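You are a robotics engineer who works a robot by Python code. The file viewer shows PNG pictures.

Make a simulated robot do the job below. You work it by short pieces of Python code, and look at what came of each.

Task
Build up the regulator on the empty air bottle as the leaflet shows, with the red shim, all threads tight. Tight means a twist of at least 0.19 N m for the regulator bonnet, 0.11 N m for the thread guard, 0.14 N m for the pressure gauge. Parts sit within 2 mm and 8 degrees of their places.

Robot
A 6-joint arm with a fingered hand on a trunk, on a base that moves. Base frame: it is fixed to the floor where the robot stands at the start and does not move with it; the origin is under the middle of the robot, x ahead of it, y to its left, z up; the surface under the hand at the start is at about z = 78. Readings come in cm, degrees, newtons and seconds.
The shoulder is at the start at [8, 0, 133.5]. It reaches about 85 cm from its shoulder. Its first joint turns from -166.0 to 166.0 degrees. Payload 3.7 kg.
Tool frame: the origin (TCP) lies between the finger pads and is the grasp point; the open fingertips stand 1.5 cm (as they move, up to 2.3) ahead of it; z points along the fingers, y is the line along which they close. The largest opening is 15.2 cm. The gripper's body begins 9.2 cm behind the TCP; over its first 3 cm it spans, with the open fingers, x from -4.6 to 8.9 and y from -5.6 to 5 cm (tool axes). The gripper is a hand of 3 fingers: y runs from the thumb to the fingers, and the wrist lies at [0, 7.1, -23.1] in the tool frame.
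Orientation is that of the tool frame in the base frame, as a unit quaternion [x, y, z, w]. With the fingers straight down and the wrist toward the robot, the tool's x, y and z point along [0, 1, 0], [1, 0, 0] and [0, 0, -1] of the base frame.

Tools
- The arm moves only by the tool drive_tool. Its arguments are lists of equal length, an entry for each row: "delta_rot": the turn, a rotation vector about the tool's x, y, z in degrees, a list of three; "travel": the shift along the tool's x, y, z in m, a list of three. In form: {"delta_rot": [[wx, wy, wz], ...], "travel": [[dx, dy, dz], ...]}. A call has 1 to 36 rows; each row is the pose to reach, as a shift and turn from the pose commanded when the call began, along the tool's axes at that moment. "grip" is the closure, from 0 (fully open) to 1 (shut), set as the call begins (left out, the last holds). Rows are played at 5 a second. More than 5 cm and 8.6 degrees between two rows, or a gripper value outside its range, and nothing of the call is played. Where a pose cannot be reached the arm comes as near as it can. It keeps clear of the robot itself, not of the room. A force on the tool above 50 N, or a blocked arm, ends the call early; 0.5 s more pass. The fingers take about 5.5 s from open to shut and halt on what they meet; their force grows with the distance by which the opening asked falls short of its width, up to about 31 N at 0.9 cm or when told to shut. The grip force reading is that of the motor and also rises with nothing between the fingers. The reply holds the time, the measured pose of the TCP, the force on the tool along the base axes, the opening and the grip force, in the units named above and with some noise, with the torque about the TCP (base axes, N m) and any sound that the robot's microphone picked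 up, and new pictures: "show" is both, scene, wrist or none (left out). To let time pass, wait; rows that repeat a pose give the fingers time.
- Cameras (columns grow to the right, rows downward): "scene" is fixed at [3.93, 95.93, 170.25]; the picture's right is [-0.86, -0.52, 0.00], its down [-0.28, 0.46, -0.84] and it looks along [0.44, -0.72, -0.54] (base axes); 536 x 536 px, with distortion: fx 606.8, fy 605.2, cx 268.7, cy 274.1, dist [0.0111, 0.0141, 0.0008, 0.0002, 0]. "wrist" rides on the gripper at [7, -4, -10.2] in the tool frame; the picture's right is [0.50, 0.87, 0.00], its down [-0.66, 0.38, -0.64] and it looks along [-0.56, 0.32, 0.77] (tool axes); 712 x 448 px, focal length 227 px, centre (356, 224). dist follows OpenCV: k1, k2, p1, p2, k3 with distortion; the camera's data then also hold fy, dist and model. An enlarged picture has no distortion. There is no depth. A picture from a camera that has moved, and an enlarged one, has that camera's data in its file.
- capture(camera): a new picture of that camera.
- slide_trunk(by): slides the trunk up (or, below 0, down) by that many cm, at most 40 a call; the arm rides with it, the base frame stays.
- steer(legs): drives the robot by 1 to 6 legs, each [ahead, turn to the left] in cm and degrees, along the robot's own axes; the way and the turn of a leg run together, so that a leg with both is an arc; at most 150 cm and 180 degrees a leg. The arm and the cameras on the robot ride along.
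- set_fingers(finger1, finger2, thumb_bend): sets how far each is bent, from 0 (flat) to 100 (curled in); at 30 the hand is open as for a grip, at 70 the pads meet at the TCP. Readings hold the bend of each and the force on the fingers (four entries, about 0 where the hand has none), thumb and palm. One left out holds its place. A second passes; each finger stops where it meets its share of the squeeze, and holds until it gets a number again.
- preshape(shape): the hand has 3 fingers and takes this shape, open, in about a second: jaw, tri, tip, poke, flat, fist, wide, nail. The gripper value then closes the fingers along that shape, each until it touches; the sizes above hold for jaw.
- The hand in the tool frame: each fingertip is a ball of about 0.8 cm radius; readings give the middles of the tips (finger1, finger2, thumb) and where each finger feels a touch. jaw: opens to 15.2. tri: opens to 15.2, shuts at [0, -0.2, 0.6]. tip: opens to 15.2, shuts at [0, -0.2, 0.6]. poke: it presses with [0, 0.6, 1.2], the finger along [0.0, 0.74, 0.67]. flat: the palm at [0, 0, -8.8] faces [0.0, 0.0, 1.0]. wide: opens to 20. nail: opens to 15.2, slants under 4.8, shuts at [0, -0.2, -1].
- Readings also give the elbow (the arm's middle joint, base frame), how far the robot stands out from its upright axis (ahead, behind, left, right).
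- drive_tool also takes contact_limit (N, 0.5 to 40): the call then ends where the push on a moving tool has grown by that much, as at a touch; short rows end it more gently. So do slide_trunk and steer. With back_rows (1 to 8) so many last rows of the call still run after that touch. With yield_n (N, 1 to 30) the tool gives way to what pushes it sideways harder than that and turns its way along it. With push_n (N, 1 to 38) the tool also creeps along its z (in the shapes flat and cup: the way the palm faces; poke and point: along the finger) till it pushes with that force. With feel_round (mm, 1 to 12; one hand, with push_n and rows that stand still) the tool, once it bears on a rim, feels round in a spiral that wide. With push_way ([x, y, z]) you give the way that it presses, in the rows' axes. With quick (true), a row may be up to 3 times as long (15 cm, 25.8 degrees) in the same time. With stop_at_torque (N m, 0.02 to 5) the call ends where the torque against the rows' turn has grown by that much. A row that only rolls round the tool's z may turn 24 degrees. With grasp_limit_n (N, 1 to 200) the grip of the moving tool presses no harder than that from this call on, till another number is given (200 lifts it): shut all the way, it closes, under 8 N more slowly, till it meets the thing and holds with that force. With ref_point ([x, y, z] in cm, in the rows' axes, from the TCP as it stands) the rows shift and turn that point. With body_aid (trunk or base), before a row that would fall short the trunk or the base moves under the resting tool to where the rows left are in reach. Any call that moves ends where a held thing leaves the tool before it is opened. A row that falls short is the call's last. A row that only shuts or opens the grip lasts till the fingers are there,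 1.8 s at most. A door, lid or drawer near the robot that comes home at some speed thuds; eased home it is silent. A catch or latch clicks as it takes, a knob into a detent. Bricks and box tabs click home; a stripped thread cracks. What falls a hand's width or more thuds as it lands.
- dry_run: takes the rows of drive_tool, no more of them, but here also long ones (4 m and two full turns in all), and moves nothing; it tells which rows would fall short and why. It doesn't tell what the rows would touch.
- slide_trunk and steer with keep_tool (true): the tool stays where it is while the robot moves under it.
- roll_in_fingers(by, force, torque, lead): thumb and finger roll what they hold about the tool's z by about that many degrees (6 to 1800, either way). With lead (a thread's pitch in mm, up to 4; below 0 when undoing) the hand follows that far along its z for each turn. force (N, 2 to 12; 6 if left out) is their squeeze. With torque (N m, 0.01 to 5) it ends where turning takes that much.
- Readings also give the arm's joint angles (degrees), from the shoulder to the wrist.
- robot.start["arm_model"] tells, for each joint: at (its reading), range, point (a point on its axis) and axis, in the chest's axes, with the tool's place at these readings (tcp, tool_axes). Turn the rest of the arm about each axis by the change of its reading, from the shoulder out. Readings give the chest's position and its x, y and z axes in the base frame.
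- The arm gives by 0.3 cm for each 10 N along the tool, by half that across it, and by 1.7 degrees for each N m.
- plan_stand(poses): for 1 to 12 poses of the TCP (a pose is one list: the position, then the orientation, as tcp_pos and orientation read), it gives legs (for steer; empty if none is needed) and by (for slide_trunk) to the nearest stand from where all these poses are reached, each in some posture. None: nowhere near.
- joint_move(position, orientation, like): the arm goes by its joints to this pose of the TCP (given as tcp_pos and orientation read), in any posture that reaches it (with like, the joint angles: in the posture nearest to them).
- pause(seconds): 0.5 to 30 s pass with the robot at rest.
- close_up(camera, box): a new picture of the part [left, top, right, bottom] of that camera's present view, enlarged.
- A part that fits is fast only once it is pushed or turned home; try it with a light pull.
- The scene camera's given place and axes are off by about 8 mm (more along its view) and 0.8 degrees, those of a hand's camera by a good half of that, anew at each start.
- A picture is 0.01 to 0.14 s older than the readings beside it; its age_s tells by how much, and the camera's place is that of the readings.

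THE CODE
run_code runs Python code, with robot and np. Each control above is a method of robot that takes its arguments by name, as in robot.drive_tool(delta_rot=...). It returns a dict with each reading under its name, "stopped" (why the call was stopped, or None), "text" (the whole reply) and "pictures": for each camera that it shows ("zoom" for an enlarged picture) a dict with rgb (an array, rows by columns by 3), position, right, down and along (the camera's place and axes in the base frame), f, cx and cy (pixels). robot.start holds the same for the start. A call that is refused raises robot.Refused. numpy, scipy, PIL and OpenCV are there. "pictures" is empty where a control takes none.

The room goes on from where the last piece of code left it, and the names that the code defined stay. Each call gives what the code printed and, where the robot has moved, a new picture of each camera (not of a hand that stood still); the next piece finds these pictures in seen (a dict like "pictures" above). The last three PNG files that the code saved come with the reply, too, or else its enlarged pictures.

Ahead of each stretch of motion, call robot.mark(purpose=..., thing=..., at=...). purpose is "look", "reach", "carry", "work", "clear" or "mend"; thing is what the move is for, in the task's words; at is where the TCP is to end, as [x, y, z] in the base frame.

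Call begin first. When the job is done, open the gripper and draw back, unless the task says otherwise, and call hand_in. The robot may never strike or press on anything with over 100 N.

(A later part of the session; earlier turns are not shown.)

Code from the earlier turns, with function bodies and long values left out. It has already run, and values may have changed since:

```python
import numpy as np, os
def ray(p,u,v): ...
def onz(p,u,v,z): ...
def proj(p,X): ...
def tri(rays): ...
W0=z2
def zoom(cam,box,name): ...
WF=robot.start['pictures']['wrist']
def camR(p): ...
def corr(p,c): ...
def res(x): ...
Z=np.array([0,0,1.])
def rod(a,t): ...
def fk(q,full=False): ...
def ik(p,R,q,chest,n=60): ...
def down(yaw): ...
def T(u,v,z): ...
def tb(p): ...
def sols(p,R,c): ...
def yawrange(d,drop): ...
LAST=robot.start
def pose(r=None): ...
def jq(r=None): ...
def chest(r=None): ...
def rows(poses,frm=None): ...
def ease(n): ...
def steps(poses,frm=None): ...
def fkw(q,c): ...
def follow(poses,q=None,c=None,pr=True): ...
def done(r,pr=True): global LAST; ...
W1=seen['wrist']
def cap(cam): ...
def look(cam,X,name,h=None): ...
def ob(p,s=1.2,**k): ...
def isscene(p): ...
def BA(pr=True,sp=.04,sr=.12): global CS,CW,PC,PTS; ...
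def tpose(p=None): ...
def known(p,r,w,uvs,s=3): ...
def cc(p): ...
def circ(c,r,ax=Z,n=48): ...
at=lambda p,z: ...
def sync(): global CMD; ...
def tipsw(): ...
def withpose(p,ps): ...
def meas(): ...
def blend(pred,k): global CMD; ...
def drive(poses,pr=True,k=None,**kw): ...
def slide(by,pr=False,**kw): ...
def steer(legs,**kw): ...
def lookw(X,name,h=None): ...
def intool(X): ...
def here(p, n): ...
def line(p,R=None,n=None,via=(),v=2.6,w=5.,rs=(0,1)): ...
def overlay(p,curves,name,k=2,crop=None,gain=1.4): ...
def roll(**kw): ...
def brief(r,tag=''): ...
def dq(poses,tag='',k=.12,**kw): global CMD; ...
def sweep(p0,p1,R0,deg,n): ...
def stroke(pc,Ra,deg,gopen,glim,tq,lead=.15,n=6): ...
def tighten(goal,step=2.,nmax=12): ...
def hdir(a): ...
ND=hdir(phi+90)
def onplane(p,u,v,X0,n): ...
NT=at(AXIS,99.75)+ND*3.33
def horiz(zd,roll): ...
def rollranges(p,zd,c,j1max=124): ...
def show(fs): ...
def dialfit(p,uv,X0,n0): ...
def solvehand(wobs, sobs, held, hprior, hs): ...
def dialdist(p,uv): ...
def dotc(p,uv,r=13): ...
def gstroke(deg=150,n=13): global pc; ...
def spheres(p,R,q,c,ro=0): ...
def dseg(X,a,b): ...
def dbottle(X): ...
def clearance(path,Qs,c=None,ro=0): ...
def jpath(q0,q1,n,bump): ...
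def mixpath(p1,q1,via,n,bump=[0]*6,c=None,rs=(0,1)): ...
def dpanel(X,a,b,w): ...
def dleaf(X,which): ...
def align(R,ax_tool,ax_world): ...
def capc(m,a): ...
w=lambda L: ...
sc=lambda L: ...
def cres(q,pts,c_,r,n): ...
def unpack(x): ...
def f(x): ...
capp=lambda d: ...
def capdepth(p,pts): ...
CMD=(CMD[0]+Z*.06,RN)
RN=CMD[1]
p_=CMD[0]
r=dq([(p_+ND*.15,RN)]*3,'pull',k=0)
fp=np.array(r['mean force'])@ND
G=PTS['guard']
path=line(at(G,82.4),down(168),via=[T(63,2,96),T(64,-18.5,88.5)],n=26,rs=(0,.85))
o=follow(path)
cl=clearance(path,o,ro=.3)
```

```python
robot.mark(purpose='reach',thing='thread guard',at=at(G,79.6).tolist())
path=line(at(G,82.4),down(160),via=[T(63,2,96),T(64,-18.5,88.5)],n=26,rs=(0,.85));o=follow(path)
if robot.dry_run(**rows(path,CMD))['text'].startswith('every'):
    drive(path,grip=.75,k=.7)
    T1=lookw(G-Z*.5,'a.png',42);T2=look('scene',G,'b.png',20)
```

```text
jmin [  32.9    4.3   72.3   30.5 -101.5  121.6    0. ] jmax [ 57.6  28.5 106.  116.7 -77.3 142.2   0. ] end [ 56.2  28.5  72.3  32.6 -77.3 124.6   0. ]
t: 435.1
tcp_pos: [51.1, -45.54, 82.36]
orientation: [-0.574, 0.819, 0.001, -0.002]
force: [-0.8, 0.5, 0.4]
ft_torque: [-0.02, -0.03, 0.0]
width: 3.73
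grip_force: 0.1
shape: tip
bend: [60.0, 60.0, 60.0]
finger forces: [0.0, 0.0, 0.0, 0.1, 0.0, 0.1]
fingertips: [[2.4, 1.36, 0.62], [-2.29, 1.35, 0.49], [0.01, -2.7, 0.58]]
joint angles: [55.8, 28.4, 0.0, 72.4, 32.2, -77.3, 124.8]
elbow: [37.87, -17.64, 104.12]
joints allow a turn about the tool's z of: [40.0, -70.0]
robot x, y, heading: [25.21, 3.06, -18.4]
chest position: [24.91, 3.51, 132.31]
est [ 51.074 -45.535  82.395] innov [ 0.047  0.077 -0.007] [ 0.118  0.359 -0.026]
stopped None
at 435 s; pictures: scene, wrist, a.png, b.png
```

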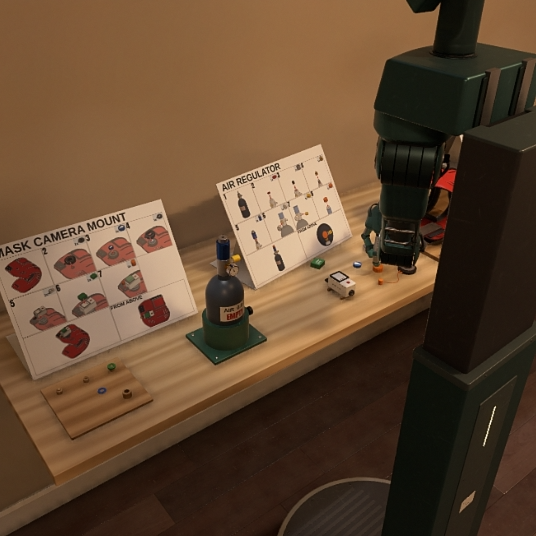

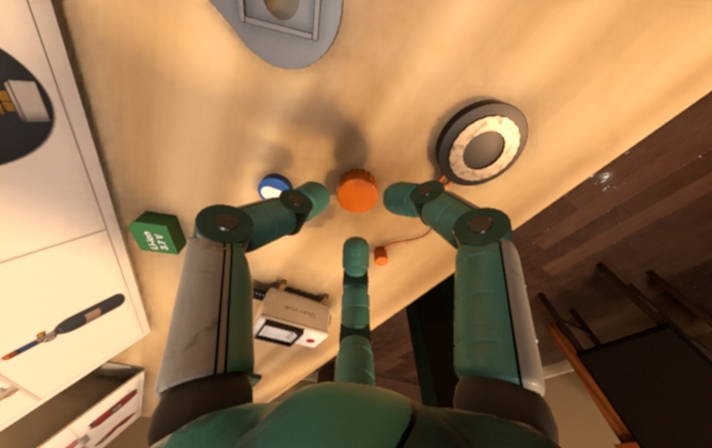

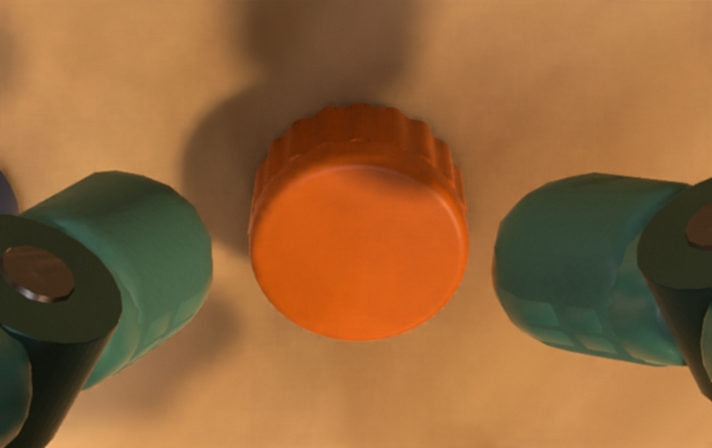

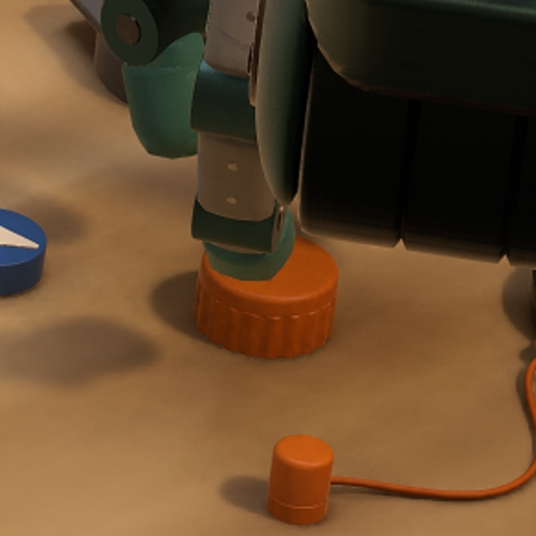

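```python
ob(T1,2,guard=(359,253));ob(T2,2,guard=(270,268));BA(sp=.06,sr=.16,pr=False)
g_=here(T1,'guard');print(g_,PTS['guard'],PTS['neck'])
overlay(T1,[circ(g_-Z*.1,1.42),circ(at(g_,78.05),1.45)],'c.png',k=2,crop=[220,80,500,360])
r=drive(line(at(g_,79.58),down(160),n=6),contact_limit=2.5,pr=False);brief(r)
if not r['stopped']:
    drive([CMD]*3,grip=1.0,grasp_limit_n=8)
T3=lookw(CMD[0]-Z*.5,'a.png',42);T4=look('scene',G,'b.png',20)
```

```text
[ 51.006 -45.541  79.502] [ 51.002 -45.556  79.492] [ 70.162   3.125 106.375]
est [ 50.987 -45.544  79.602] innov [-0.076 -0.015  0.086] [0.03  0.322 0.071]
stopped None
 t 436.7 F [-0.8, -0.3, 0.0] T [-0.02, 0.03, 0.0] w 3.73 ff [0.1, 0.1, 0.0] |  []
t: 438.2
tcp_pos: [50.91, -45.58, 79.64]
orientation: [-0.574, 0.819, 0.001, -0.002]
force: [-0.1, -0.4, -0.2]
mean force: [-0.04, -0.01, 0.17]
ft_torque: [-0.01, -0.06, 0.01]
width: 2.51
grip_force: 5.4
shape: tip
bend: [64.0, 64.0, 63.0]
finger forces: [4.9, 5.6, 0.1, 0.0, 5.9, 0.0]
fingertips: [[1.76, 0.99, 0.68], [-1.69, 1.01, 0.71], [0.04, -1.97, 0.62]]
touch: [[1.31, 0.75, 0.5], [-1.1, 0.72, 0.6], [0.02, -1.45, 0.48]]
joint angles: [56.1, 28.2, 0.0, 66.6, 33.2, -72.4, 121.2]
elbow: [37.42, -17.62, 103.92]
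joints allow a turn about the tool's z of: [40.0, -60.0]
robot x, y, heading: [25.21, 3.06, -18.4]
chest position: [24.91, 3.52, 132.31]
est [ 50.971 -45.546  79.622] innov [-0.063 -0.007  0.08 ] [-0.042  0.249  0.06 ]
stopped None
at 438 s; pictures: scene, wrist, c.png, a.png, b.png
```

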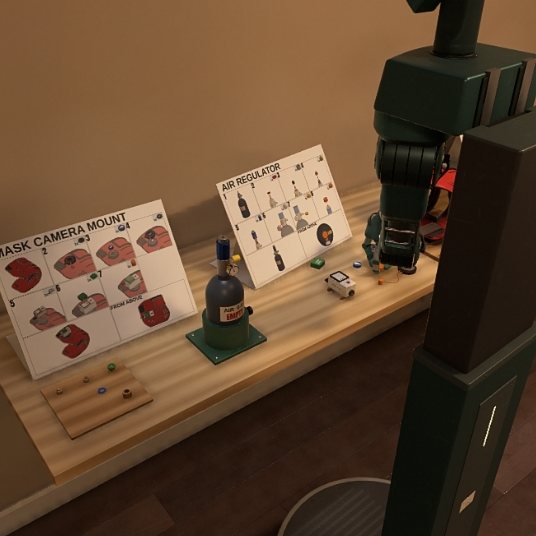

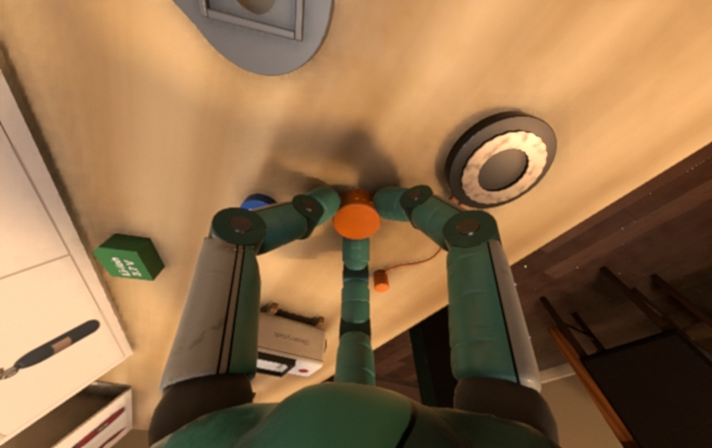

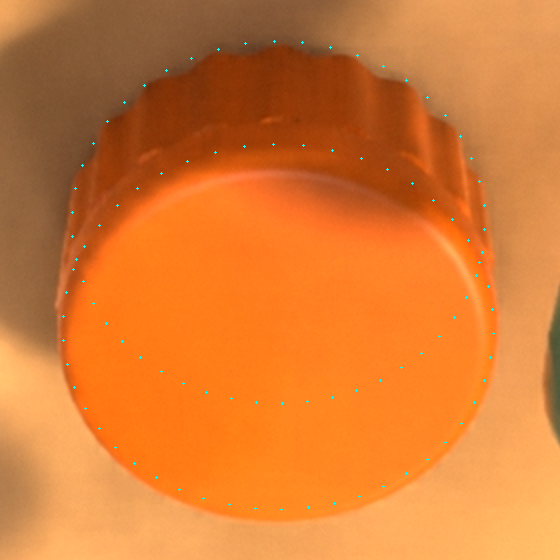

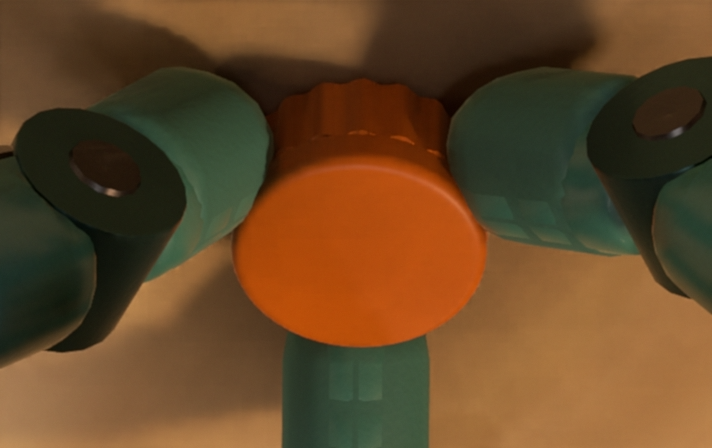

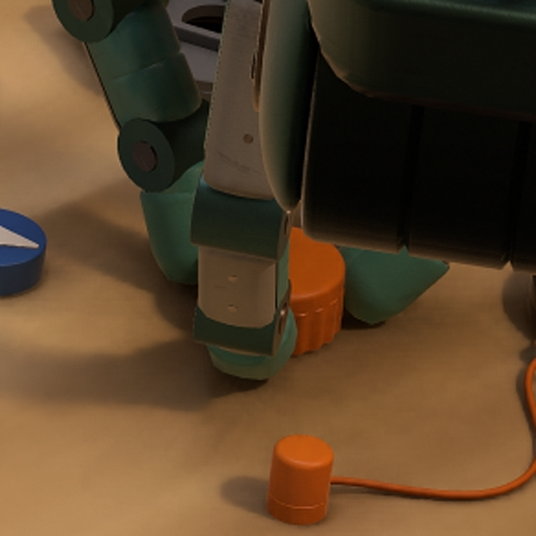

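```python
NK=np.array([70.12,3.125,106.36])
robot.mark(purpose='carry',thing='thread guard',at=at(NK,107.4).tolist())
slide(15.3)
for yaw in (236,228):
    path=line(at(NK,108.5),down(yaw),via=[T(65,5,106),T(64,25.5,109)]);o=follow(path);print(steps(path,CMD),clearance(path,o).min(0))
    t=robot.dry_run(**rows(path,CMD))['text'];print(t)
    if t.startswith('every') and LAST['width']>2:
        drive(path,k=.7)
        T5=lookw(CMD[0]-Z*2.5,'a.png',45);T6=look('scene',NK+Z*.5,'b.png',20);break
```

```text
est [ 50.989 -45.503  94.901] innov [ 0.045  0.109 -0.052] [0.011 0.172 0.024]
stopped None
jmin [ -12.5   11.5   69.3   33.3 -111.2  121.6    0. ] jmax [ 55.5  27.2 123.6  38.7 -74.2 139.    0. ] end [ -12.5   15.9  118.3   36.9 -108.6  138.     0. ]
(np.float64(2.969609003336082), np.float64(4.186570682907602)) [ 0.047 15.729 17.924 22.226]
every row is in reach
fingertips at the last pose, as now bent (base frame): [[71.0, 1.2, 108.0], [68.1, 3.2, 108.0], [71.2, 4.7, 108.0]]
t: 446.0
tcp_pos: [69.98, 3.09, 108.5]
orientation: [0.956, -0.294, 0.0, -0.001]
force: [0.2, -0.5, -0.1]
ft_torque: [-0.06, 0.02, 0.01]
width: 2.48
grip_force: 5.5
shape: tip
bend: [64.0, 64.0, 63.0]
finger forces: [4.6, 5.1, 0.0, 0.0, 5.2, 0.1]
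fingertips: [[1.76, 0.99, 0.68], [-1.69, 1.01, 0.71], [0.04, -1.97, 0.62]]
touch: [[1.25, 0.72, 0.53], [-1.16, 0.65, 0.58], [-0.05, -1.43, 0.55]]
joint angles: [-12.4, 15.7, 0.0, 118.4, 37.0, -108.5, 138.1]
elbow: [45.06, -0.07, 115.77]
joints allow a turn about the tool's z of: [40.0, -10.0]
robot x, y, heading: [25.21, 3.06, -18.4]
chest position: [24.88, 3.52, 147.71]
est [ 70.028   3.092 108.484] innov [-0.131 -0.047 -0.022] [ 0.171  0.098 -0.15 ]
stopped None
at 446 s; pictures: scene, wrist, a.png, b.png
```

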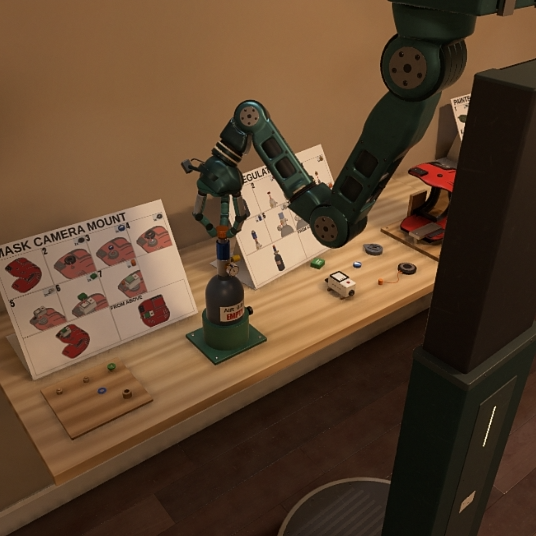

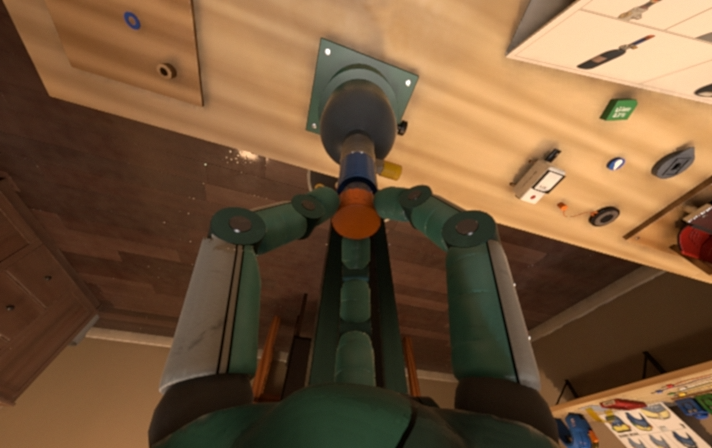

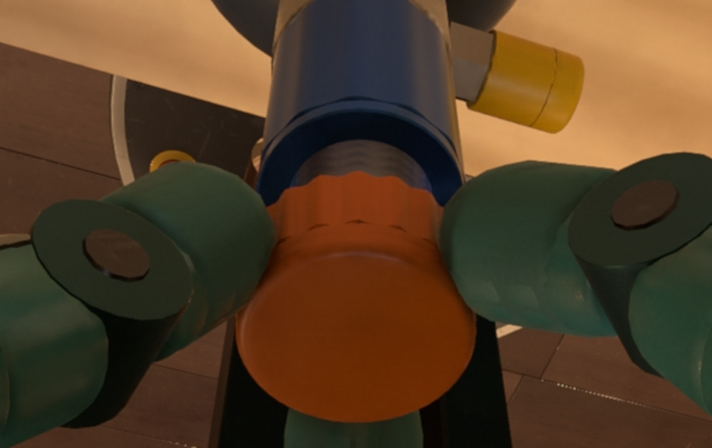

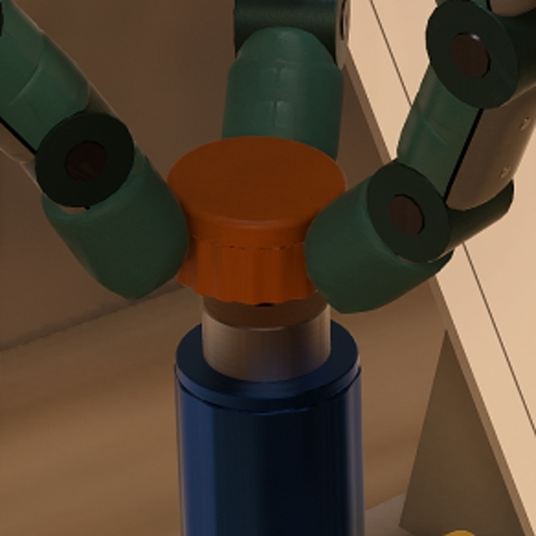

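```python
X,e=tri([ray(cc(T5),356,332),ray(cc(T6),256.5,177)]);print(X,e,intool(X))
cv=[circ(X-Z*.1,1.42),circ(X-Z*1.45,1.43),circ(NK-Z*.05,1.03),circ(NK-Z*1.0,1.03),circ(NK-Z*1.07,1.47)]
overlay(T5,cv,'a.png',k=3,crop=[220,70,500,440],gain=2);overlay(T6,cv,'b.png',k=4,crop=[150,125,380,420],gain=2)
```

```text
[ 70.245   3.08  108.544] [np.float64(0.012937399176115699), np.float64(0.01293739917611388)] [ 0.186 -0.111 -0.06 ]
at 446 s; pictures: a.png, b.png
```

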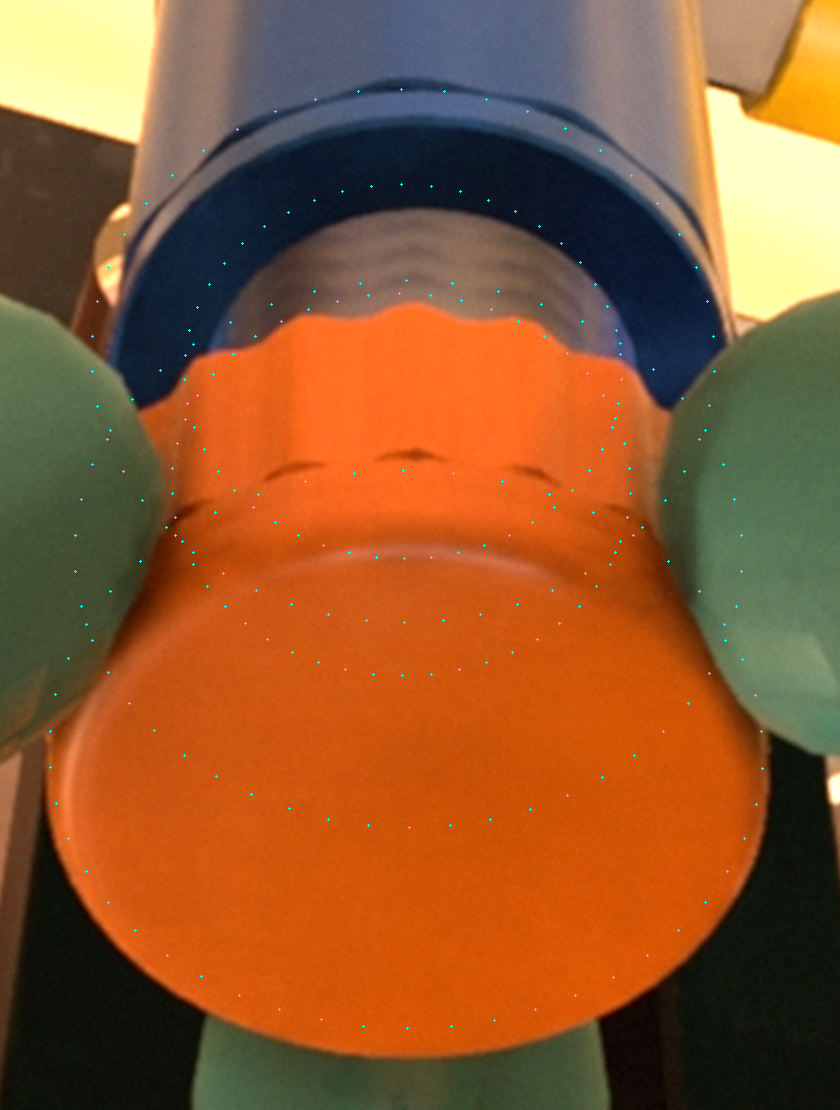

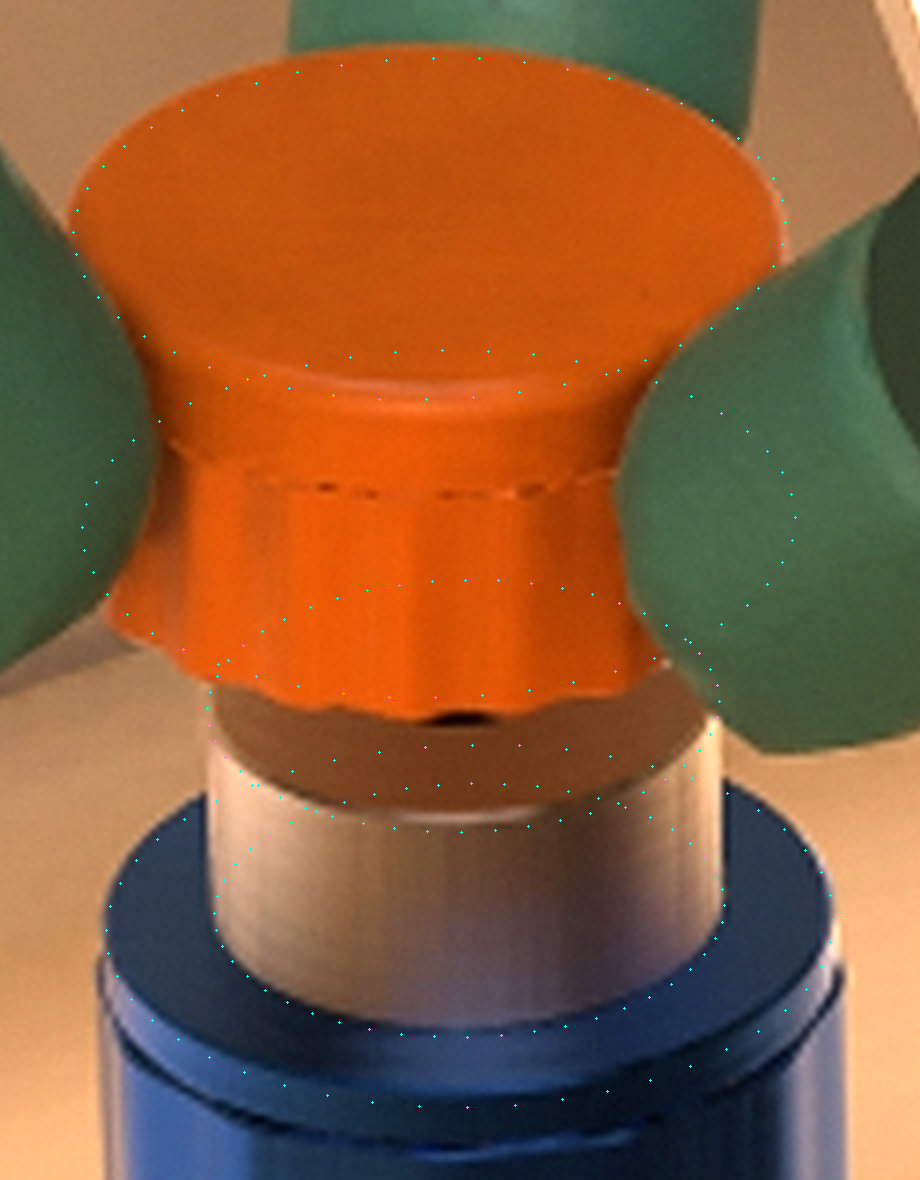

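```python
p_=CMD[0]+[-.1,-.03,0]
path=[(at(p_,z),down(236)) for z in (108.3,108.05,107.85,107.65,107.45,107.25,107.05,106.9,106.75)]
drive(path,contact_limit=3)
T7=lookw(CMD[0]-Z*2,'a.png',45);T8=look('scene',NK+Z*.5,'b.png',20)
for y in (194,242): follow([(CMD[0],down(y))])
```

```text
t: 448.2
tcp_pos: [69.99, 3.22, 107.32]
orientation: [0.956, -0.294, 0.002, 0.001]
force: [0.1, -0.4, 0.7]
ft_torque: [0.03, 0.05, -0.03]
width: 2.46
grip_force: 7.1
shape: tip
bend: [64.0, 64.0, 63.0]
finger forces: [5.7, 7.0, 0.1, 0.0, 6.6, 0.1]
fingertips: [[1.76, 0.99, 0.68], [-1.69, 1.01, 0.71], [0.04, -1.97, 0.62]]
touch: [[1.31, 0.66, 0.48], [-1.2, 0.67, 0.62], [-0.02, -1.52, 0.46]]
joint angles: [-12.6, 14.3, 0.0, 117.5, 36.1, -106.5, 136.4]
elbow: [44.07, -0.42, 115.58]
joints allow a turn about the tool's z of: [40.0, -20.0]
robot x, y, heading: [25.21, 3.06, -18.4]
chest position: [24.84, 3.52, 147.71]
stopped in row 8: the force on the tool changed by as much as was asked; the commanded pose now lies on the row's line, as far along as the tool got
est [ 69.944   3.154 107.35 ] innov [0.016 0.091 0.6  ] [-0.312 -0.188 -0.131]
stopped stopped in row 8: the force on the tool changed by as much as was asked; the commanded pose now lies on the row's line, as far along as the tool got
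jmin [-19.6  10.1 124.    8.4 -94.7 170.6   0. ] jmax [-19.6  10.1 124.    8.4 -94.7 170.6   0. ] end [-19.6  10.1 124.    8.4 -94.7 170.6   0. ]
jmin [ -12.    15.5  115.8   39.4 -109.3  132.1    0. ] jmax [ -12.    15.5  115.8   39.4 -109.3  132.1    0. ] end [ -12.    15.5  115.8   39.4 -109.3  132.1    0. ]
at 448 s; pictures: scene, wrist, a.png, b.png
```

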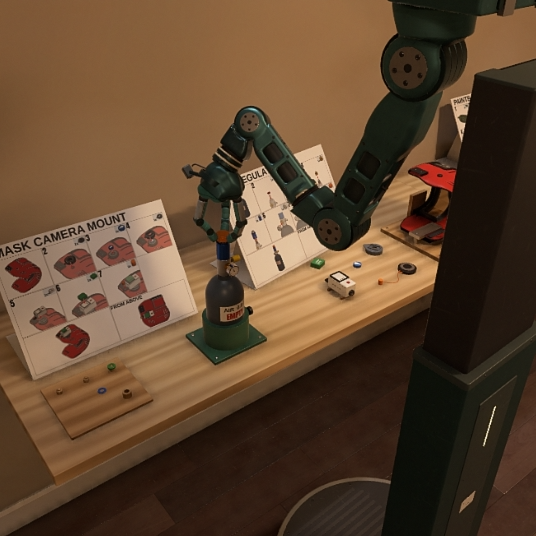

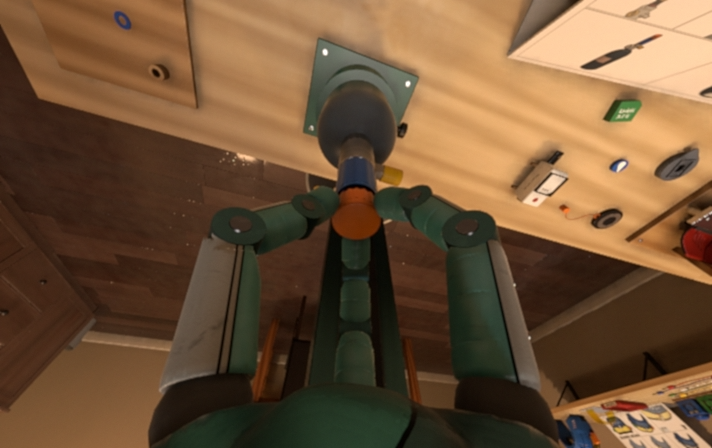

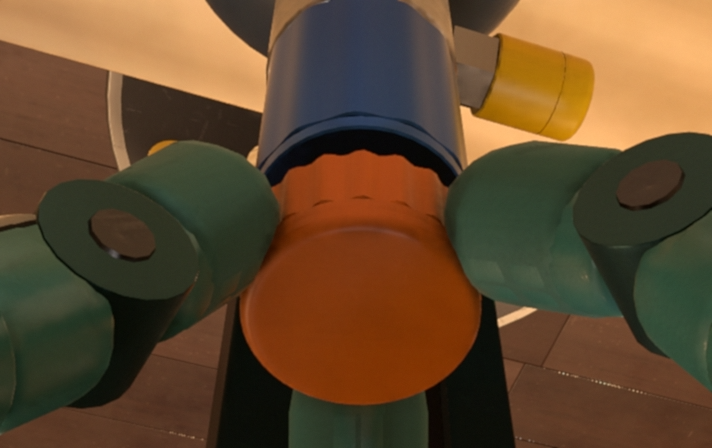

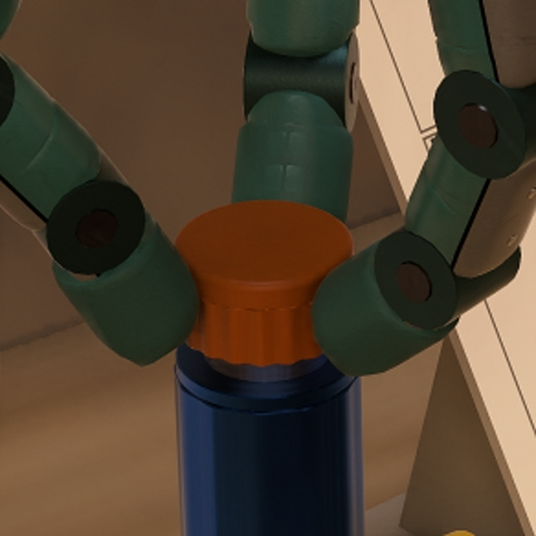

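```python
robot.mark(purpose='work',thing='thread guard',at=at(NK,106.9).tolist())
CMD=((CMD[0]+at(p_,CMD[0][2]))/2,down(236))
c2=chest();c2[:3]=np.array(c2[:3])-11*hdir(c2[3])
follow(sweep(CMD[0],CMD[0],down(197),-72,10),None,c2)
r=dq(sweep(CMD[0],CMD[0]-Z*.05,CMD[1],39,6),'turn',stop_at_torque=.08,k=0)
if not r['stopped']:
    dq([CMD],'open',grip=.72)
    steer([[-11,0]],keep_tool=True)
T9=lookw(CMD[0]-Z*1,'a.png',45);T10=look('scene',NK+Z*.5,'b.png',20)
```

```text
jmin [ -13.3   25.7   77.9   16.5 -114.4  100.2    0. ] jmax [ -8.6  37.   98.8  44.2 -87.6 158.6   0. ] end [  -8.7   37.    77.9   44.2 -114.4  100.2    0. ]
turn t 449.9 F [-0.2, 0.7, 2.2] T [0.06, 0.01, 0.03] w 2.54 ff [7.1, 7.9, 8.1] |  []
open t 451.1 F [0.25, -0.09, 1.07] T [0.0, -0.01, 0.03] w 4.24 ff [0.1, 0.1, 0.1] |  []
t: 454.0
tcp_pos: [70.16, 2.87, 107.02]
orientation: [0.804, -0.595, 0.001, -0.002]
force: [0.4, 0.1, -0.2]
ft_torque: [0.02, 0.0, 0.01]
width: 4.25
grip_force: 0.0
shape: tip
bend: [59.0, 59.0, 59.0]
finger forces: [0.0, 0.0, 0.0, 0.0, 0.1, 0.0]
fingertips: [[2.58, 1.49, 0.63], [-2.54, 1.56, 0.63], [0.05, -3.04, 0.68]]
joint angles: [-13.8, 25.1, 0.0, 99.2, 14.1, -86.2, 161.9]
elbow: [39.6, 3.06, 118.32]
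robot x, y, heading: [14.27, 6.99, -18.9]
chest position: [14.44, 7.01, 147.78]
est [ 70.049   2.868 107.028] innov [ 0.101 -0.232 -0.264] [ 0.106 -0.244  0.027]
at 454 s; pictures: scene, wrist, a.png, b.png
```

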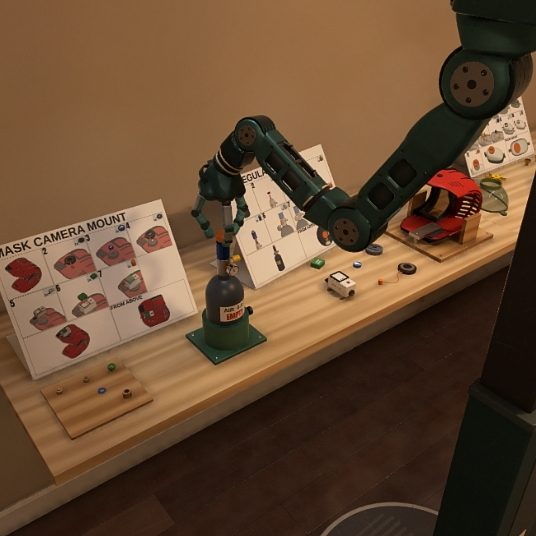

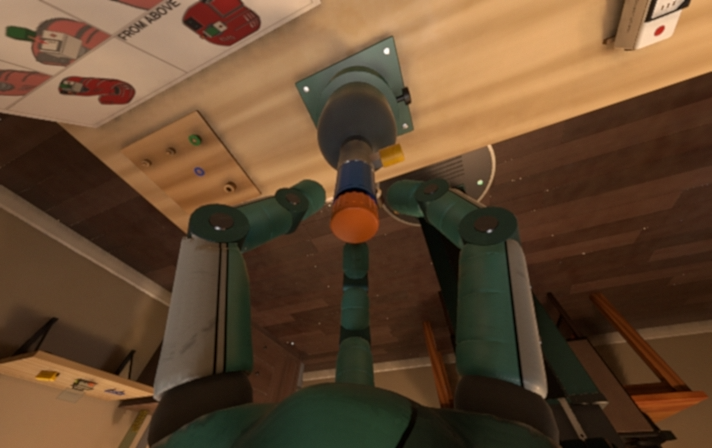

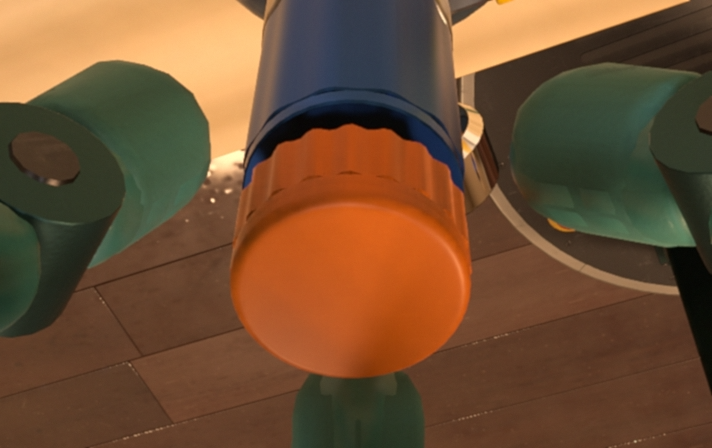

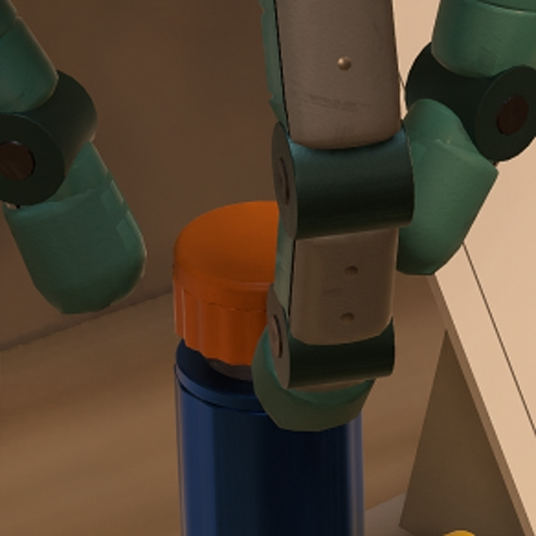

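```python
print(onz(cc(T9),351,283,107.4),onz(cc(T7),361,313,107.42),CMD[0])
pc=np.array([70.04,3.06,107.3])
follow(sweep(pc,pc,down(260),69,6),np.array([-9,35,82,43,-110,108.]))
def gtop():
    p=look('scene',NK+Z*.5,'b.png',20);g=p['rgb'].astype(float);m=(g[...,0]>1.9*g[...,1])&(g[...,0]>60)&(g[...,2]<25)
    col=m[150:420,235:262].mean(1)>.5;return 150+np.argmax(col),150+len(col)-np.argmax(col[::-1])
print(gtop())
for i in range(5):
    r=stroke(pc.copy(),down(260),69,.765,6,.08,lead=.18,n=7);pc[2]-=.18*69/360
    print('   ',gtop())
    if r['stopped'] or np.linalg.norm(r['force'])>8:break
T9=lookw(CMD[0]-Z*1,'a.png',45)
```

```text
[ 70.283   2.796 107.4  ] [ 70.142   3.133 107.42 ] [ 70.049   2.868 107.028]
jmin [ -15.    25.1   84.     9.5 -106.4  113.6    0. ] jmax [ -8.8  33.7  99.5  41.7 -85.6 167.8   0. ] end [-15.   25.1  99.5   9.5 -85.6 167.8   0. ]
(np.int64(204), np.int64(365))
back t 456.3 F [-0.6, 0.4, 0.4] T [0.02, 0.02, -0.02] w 3.51 ff [0.0, 0.1, 0.0] |  []
shut t 458.0 F [0.07, -0.06, 0.09] T [0.01, 0.03, 0.0] w 2.55 ff [5.2, 5.5, 4.6] |  []
turn t 459.7 F [0.9, -2.1, -0.2] T [-0.03, -0.05, 0.03] w 2.54 ff [6.2, 5.3, 4.6] |  []
    (np.int64(150), np.int64(420))
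back t 462.6 F [0.2, -0.3, 0.0] T [0.01, -0.03, 0.02] w 3.46 ff [0.0, 0.1, 0.1] |  []
shut t 463.8 F [-0.08, -0.43, 0.15] T [0.0, -0.04, 0.02] w 2.53 ff [5.8, 5.6, 4.8] |  []
turn t 465.7 F [2.1, 0.6, 0.7] T [-0.01, -0.03, 0.01] w 2.49 ff [4.9, 5.7, 5.7] |  []
    (np.int64(150), np.int64(420))
back t 468.8 F [0.3, -1.5, -0.2] T [-0.02, 0.01, -0.01] w 3.42 ff [0.0, 0.0, 0.0] |  []
shut t 470.0 F [0.28, -0.24, 0.14] T [0.0, 0.03, 0.0] w 2.38 ff [5.2, 3.9, 3.2] |  []
turn t 471.9 F [1.3, 1.2, 0.7] T [-0.01, 0.02, 0.04] w 2.45 ff [4.6, 3.9, 4.3] |  []
    (np.int64(150), np.int64(420))
back t 474.8 F [0.2, -0.1, -0.8] T [-0.02, -0.01, 0.01] w 3.61 ff [0.1, 0.0, 0.0] |  []
shut t 475.9 F [0.0, 0.12, 0.41] T [0.04, -0.03, 0.01] w 2.46 ff [4.7, 4.9, 4.7] |  []
turn t 477.6 F [0.1, 0.4, 0.3] T [-0.03, -0.03, 0.02] w 2.47 ff [5.3, 5.4, 4.4] |  []
    (np.int64(150), np.int64(420))
back t 480.5 F [0.7, -0.1, -0.4] T [-0.02, -0.02, -0.01] w 3.52 ff [0.0, 0.0, 0.0] |  []
shut t 481.7 F [0.03, 0.12, 0.19] T [-0.01, -0.03, 0.0] w 2.67 ff [5.3, 5.5, 4.9] |  []
turn t 483.5 F [1.7, 1.4, -0.3] T [0.02, 0.03, 0.04] w 2.66 ff [4.5, 5.3, 5.8] |  []
    (np.int64(150), np.int64(420))
at 483 s; pictures: scene, wrist, b.png, a.png
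```

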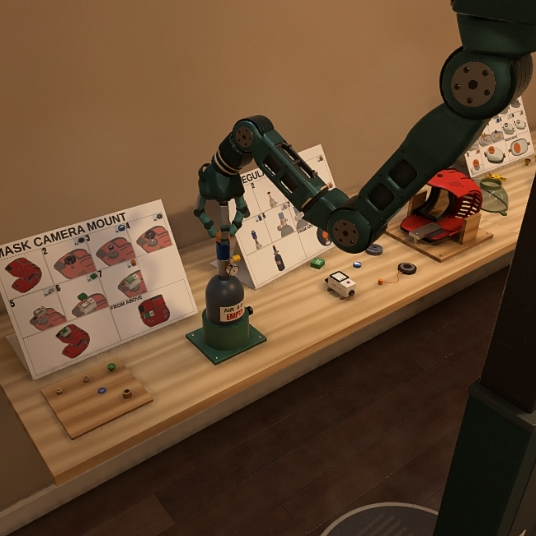

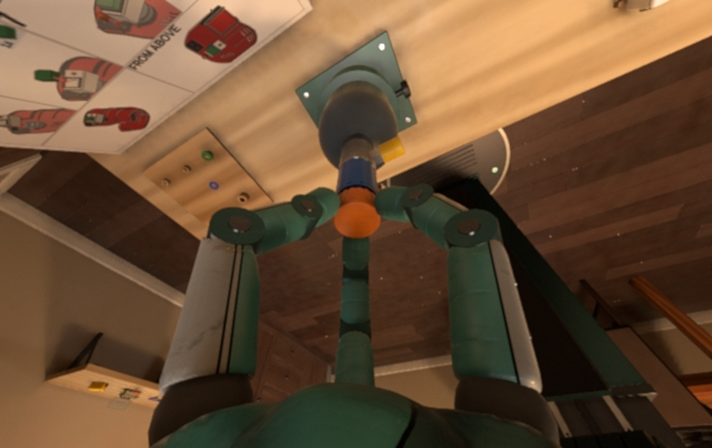

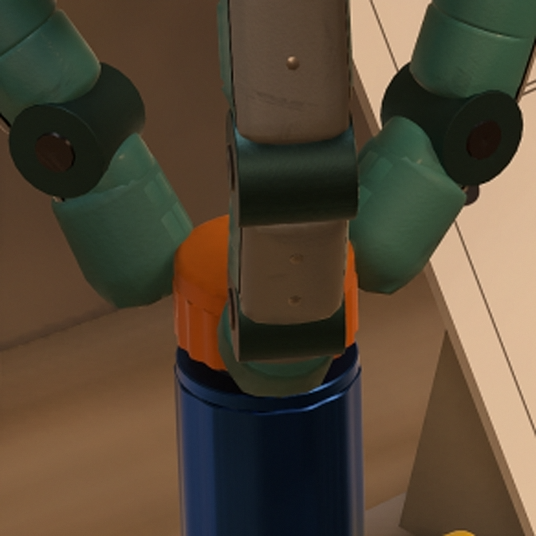

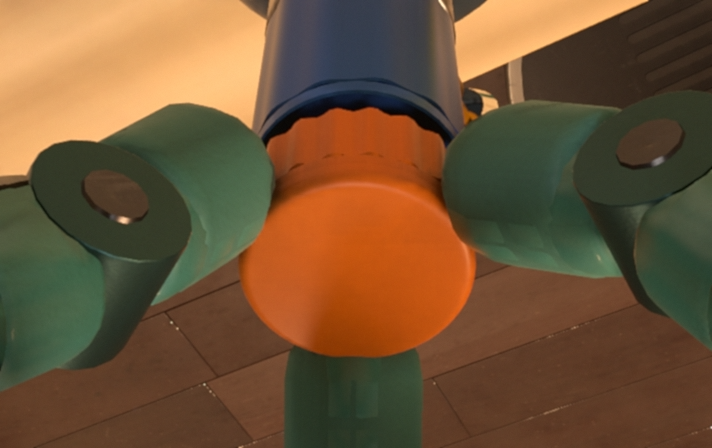

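```python
for i in range(13):
    r=stroke(pc.copy(),down(260),69,.765,6,.08,lead=.18,n=7 if i<4 else 10);pc[2]-=.18*69/360
    if r['stopped'] or np.linalg.norm(r['force'])>8 or r['ft_torque'][2]>.085:break
print(i)
T9=lookw(CMD[0]-Z*1,'a.png',45);T10=look('scene',NK+Z*.5,'b.png',20)
```

```text
back t 486.3 F [-0.1, -0.9, -0.5] T [0.02, 0.0, -0.04] w 3.55 ff [0.0, 0.1, 0.0] |  []
shut t 487.5 F [-0.11, 0.15, 0.22] T [0.0, -0.06, 0.01] w 2.6 ff [5.3, 5.3, 5.7] |  []
turn t 489.4 F [0.2, -0.3, 1.3] T [0.0, 0.02, 0.07] w 2.61 ff [4.8, 5.0, 5.3] |  []
back t 492.3 F [-0.3, 0.6, -0.1] T [0.03, 0.01, -0.04] w 3.61 ff [0.0, 0.1, 0.0] |  []
shut t 493.4 F [-0.37, 0.0, 0.04] T [-0.01, 0.01, -0.01] w 2.48 ff [5.2, 5.2, 4.9] |  []
turn t 495.2 F [1.3, 0.6, -0.4] T [-0.02, -0.02, -0.01] w 2.55 ff [4.8, 5.2, 5.4] |  []
back t 498.0 F [-0.1, 0.8, -0.3] T [-0.01, 0.03, -0.01] w 3.45 ff [0.1, 0.1, 0.1] |  []
shut t 499.0 F [-0.3, 0.19, -0.02] T [-0.01, 0.01, 0.03] w 2.48 ff [3.8, 3.7, 4.1] |  []
turn t 500.7 F [1.9, 1.1, -0.4] T [0.0, -0.03, 0.07] w 2.51 ff [5.4, 5.1, 6.3] |  []
back t 503.5 F [0.3, -1.0, 0.3] T [0.0, 0.06, -0.05] w 3.45 ff [0.0, 0.0, 0.0] |  []
shut t 504.7 F [-0.24, -0.1, 0.19] T [0.0, -0.03, 0.03] w 2.25 ff [3.5, 3.2, 4.5] |  []
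turn t 506.5 F [1.4, 0.8, 0.3] T [-0.03, 0.0, 0.02] w 2.31 ff [5.0, 5.6, 6.5] |  []
back t 509.3 F [0.2, 0.1, -0.3] T [0.01, 0.01, -0.03] w 3.6 ff [0.0, 0.0, 0.0] |  []
shut t 510.5 F [-0.12, -0.41, 0.37] T [0.02, -0.03, 0.01] w 2.56 ff [5.1, 5.9, 4.2] |  []
turn t 512.9 F [0.1, -0.3, -1.1] T [-0.04, -0.01, 0.0] w 2.5 ff [5.2, 5.7, 4.9] |  []
back t 516.0 F [0.4, -0.9, -1.0] T [0.0, 0.0, -0.02] w 3.59 ff [0.0, 0.0, 0.1] |  []
shut t 517.1 F [0.16, -0.07, -0.1] T [0.03, -0.04, -0.03] w 2.58 ff [4.3, 3.6, 3.9] |  []
turn t 519.6 F [1.7, 0.4, 0.0] T [0.05, -0.02, 0.01] w 2.5 ff [5.1, 4.5, 5.4] |  []
back t 522.4 F [-0.1, -0.4, 0.1] T [0.02, -0.02, 0.0] w 3.49 ff [0.0, 0.1, 0.0] |  []
shut t 524.2 F [0.13, 0.33, 0.55] T [0.02, -0.01, -0.02] w 2.27 ff [4.4, 3.8, 6.3] |  []
turn t 526.7 F [2.4, 1.0, 0.5] T [0.03, 0.01, 0.03] w 2.28 ff [5.9, 5.3, 7.5] |  []
back t 529.5 F [0.0, 0.3, -0.3] T [0.01, 0.02, -0.01] w 3.69 ff [0.0, 0.0, 0.0] |  []
shut t 530.8 F [0.17, 0.04, 0.26] T [0.03, -0.05, -0.01] w 2.63 ff [3.3, 3.2, 4.0] |  []
turn t 533.8 F [0.1, -1.5, 0.3] T [0.0, 0.0, 0.02] w 2.57 ff [4.8, 5.1, 5.2] |  []
back t 536.6 F [0.4, -0.7, 0.3] T [-0.02, -0.02, -0.02] w 3.51 ff [0.0, 0.0, 0.0] |  []
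shut t 537.9 F [0.02, 0.2, -0.06] T [-0.02, -0.01, 0.03] w 2.48 ff [5.4, 5.2, 6.5] |  []
turn t 540.3 F [0.8, 0.9, 0.4] T [0.04, -0.03, 0.05] w 2.48 ff [4.7, 4.3, 6.2] |  []
back t 543.1 F [-0.9, 0.5, 0.7] T [0.03, 0.03, 0.01] w 3.43 ff [0.0, 0.0, 0.1] |  []
shut t 544.1 F [0.13, 0.33, 0.18] T [0.03, -0.01, -0.05] w 2.35 ff [5.5, 5.4, 5.5] |  []
turn t 546.5 F [2.6, 1.2, 0.2] T [0.01, 0.02, -0.01] w 2.42 ff [5.3, 5.1, 5.8] |  []
back t 549.3 F [0.4, -0.8, -1.1] T [0.02, 0.02, -0.01] w 3.74 ff [0.0, 0.1, 0.0] |  []
shut t 550.4 F [0.16, -0.28, 0.36] T [-0.01, -0.02, -0.01] w 2.66 ff [4.9, 4.5, 4.4] |  []
turn t 551.8 F [-0.7, -0.6, 0.9] T [-0.04, 0.03, 0.05] w 2.61 ff [5.3, 5.4, 4.7] | stopped in row 5: the torque grew by the amount asked; the commanded pose is now the measured one []
10
at 552 s; pictures: scene, wrist, a.png, b.png
```

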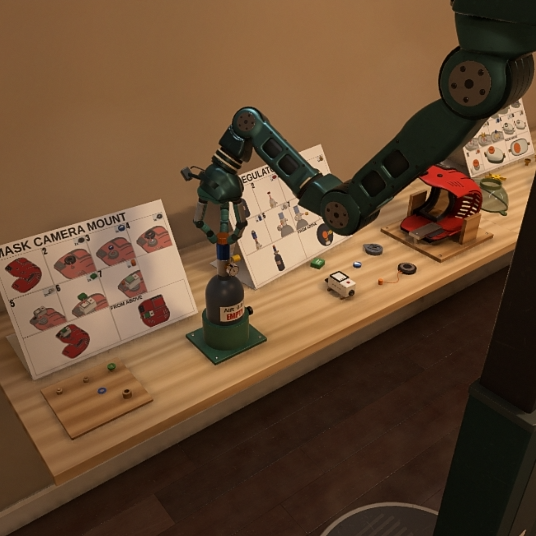

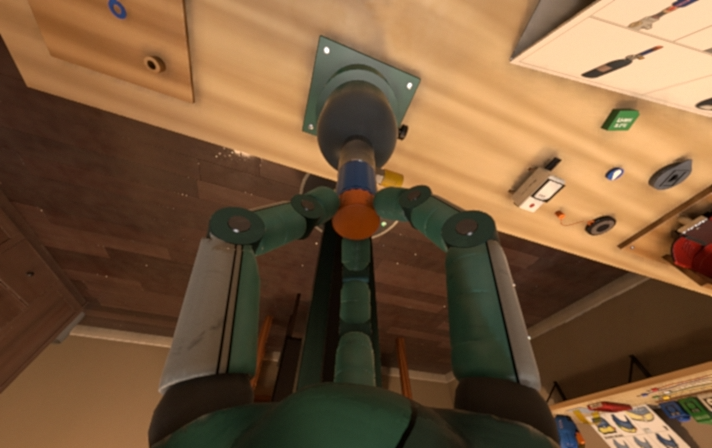

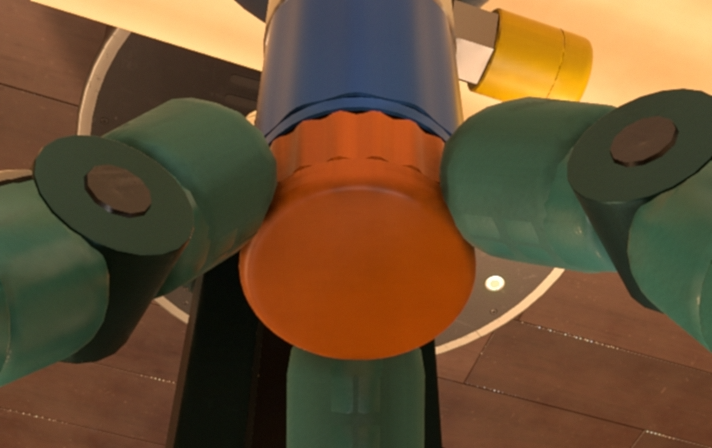

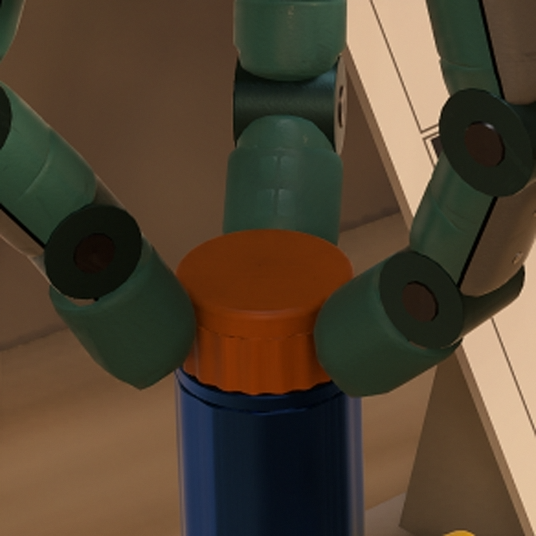

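```python
CMD=((meas()[0]+CMD[0])/2,CMD[1])
dq([CMD],'firm',grip=1.0,grasp_limit_n=14,k=0)
tq=[LAST['ft_torque'][2]]
for i in range(12):
    s=1.5 if tq[-1]<.1 else .7
    r=dq([(CMD[0],CMD[1]@rod(Z,np.radians(s*f))) for f in (.5,1)],'tight %.1f'%s,k=0);tq.append(r['ft_torque'][2])
    if r['stopped'] or np.mean(tq[-2:])>=.148 or tq[-1]>=.185: break
print(tq)
T9=lookw(CMD[0]-Z*1,'a.png',45);T10=look('scene',NK+Z*.5,'b.png',20)
```

```text
firm t 552.4 F [0.15, -0.39, 0.28] T [0.01, -0.03, 0.09] w 2.6 ff [11.7, 11.5, 10.8] |  []
tight 1.5 t 553.2 F [-0.8, -0.3, 0.5] T [-0.04, 0.01, 0.08] w 2.6 ff [11.8, 11.9, 11.5] |  []
tight 1.5 t 553.9 F [0.2, -0.7, -0.4] T [-0.04, -0.01, 0.18] w 2.6 ff [11.7, 11.7, 11.9] |  []
tight 0.7 t 554.7 F [0.5, -0.2, 0.4] T [0.02, -0.05, 0.17] w 2.6 ff [11.9, 11.3, 12.1] |  []
[0.09, 0.08, 0.18, 0.17]
at 555 s; pictures: scene, wrist, a.png, b.png
```

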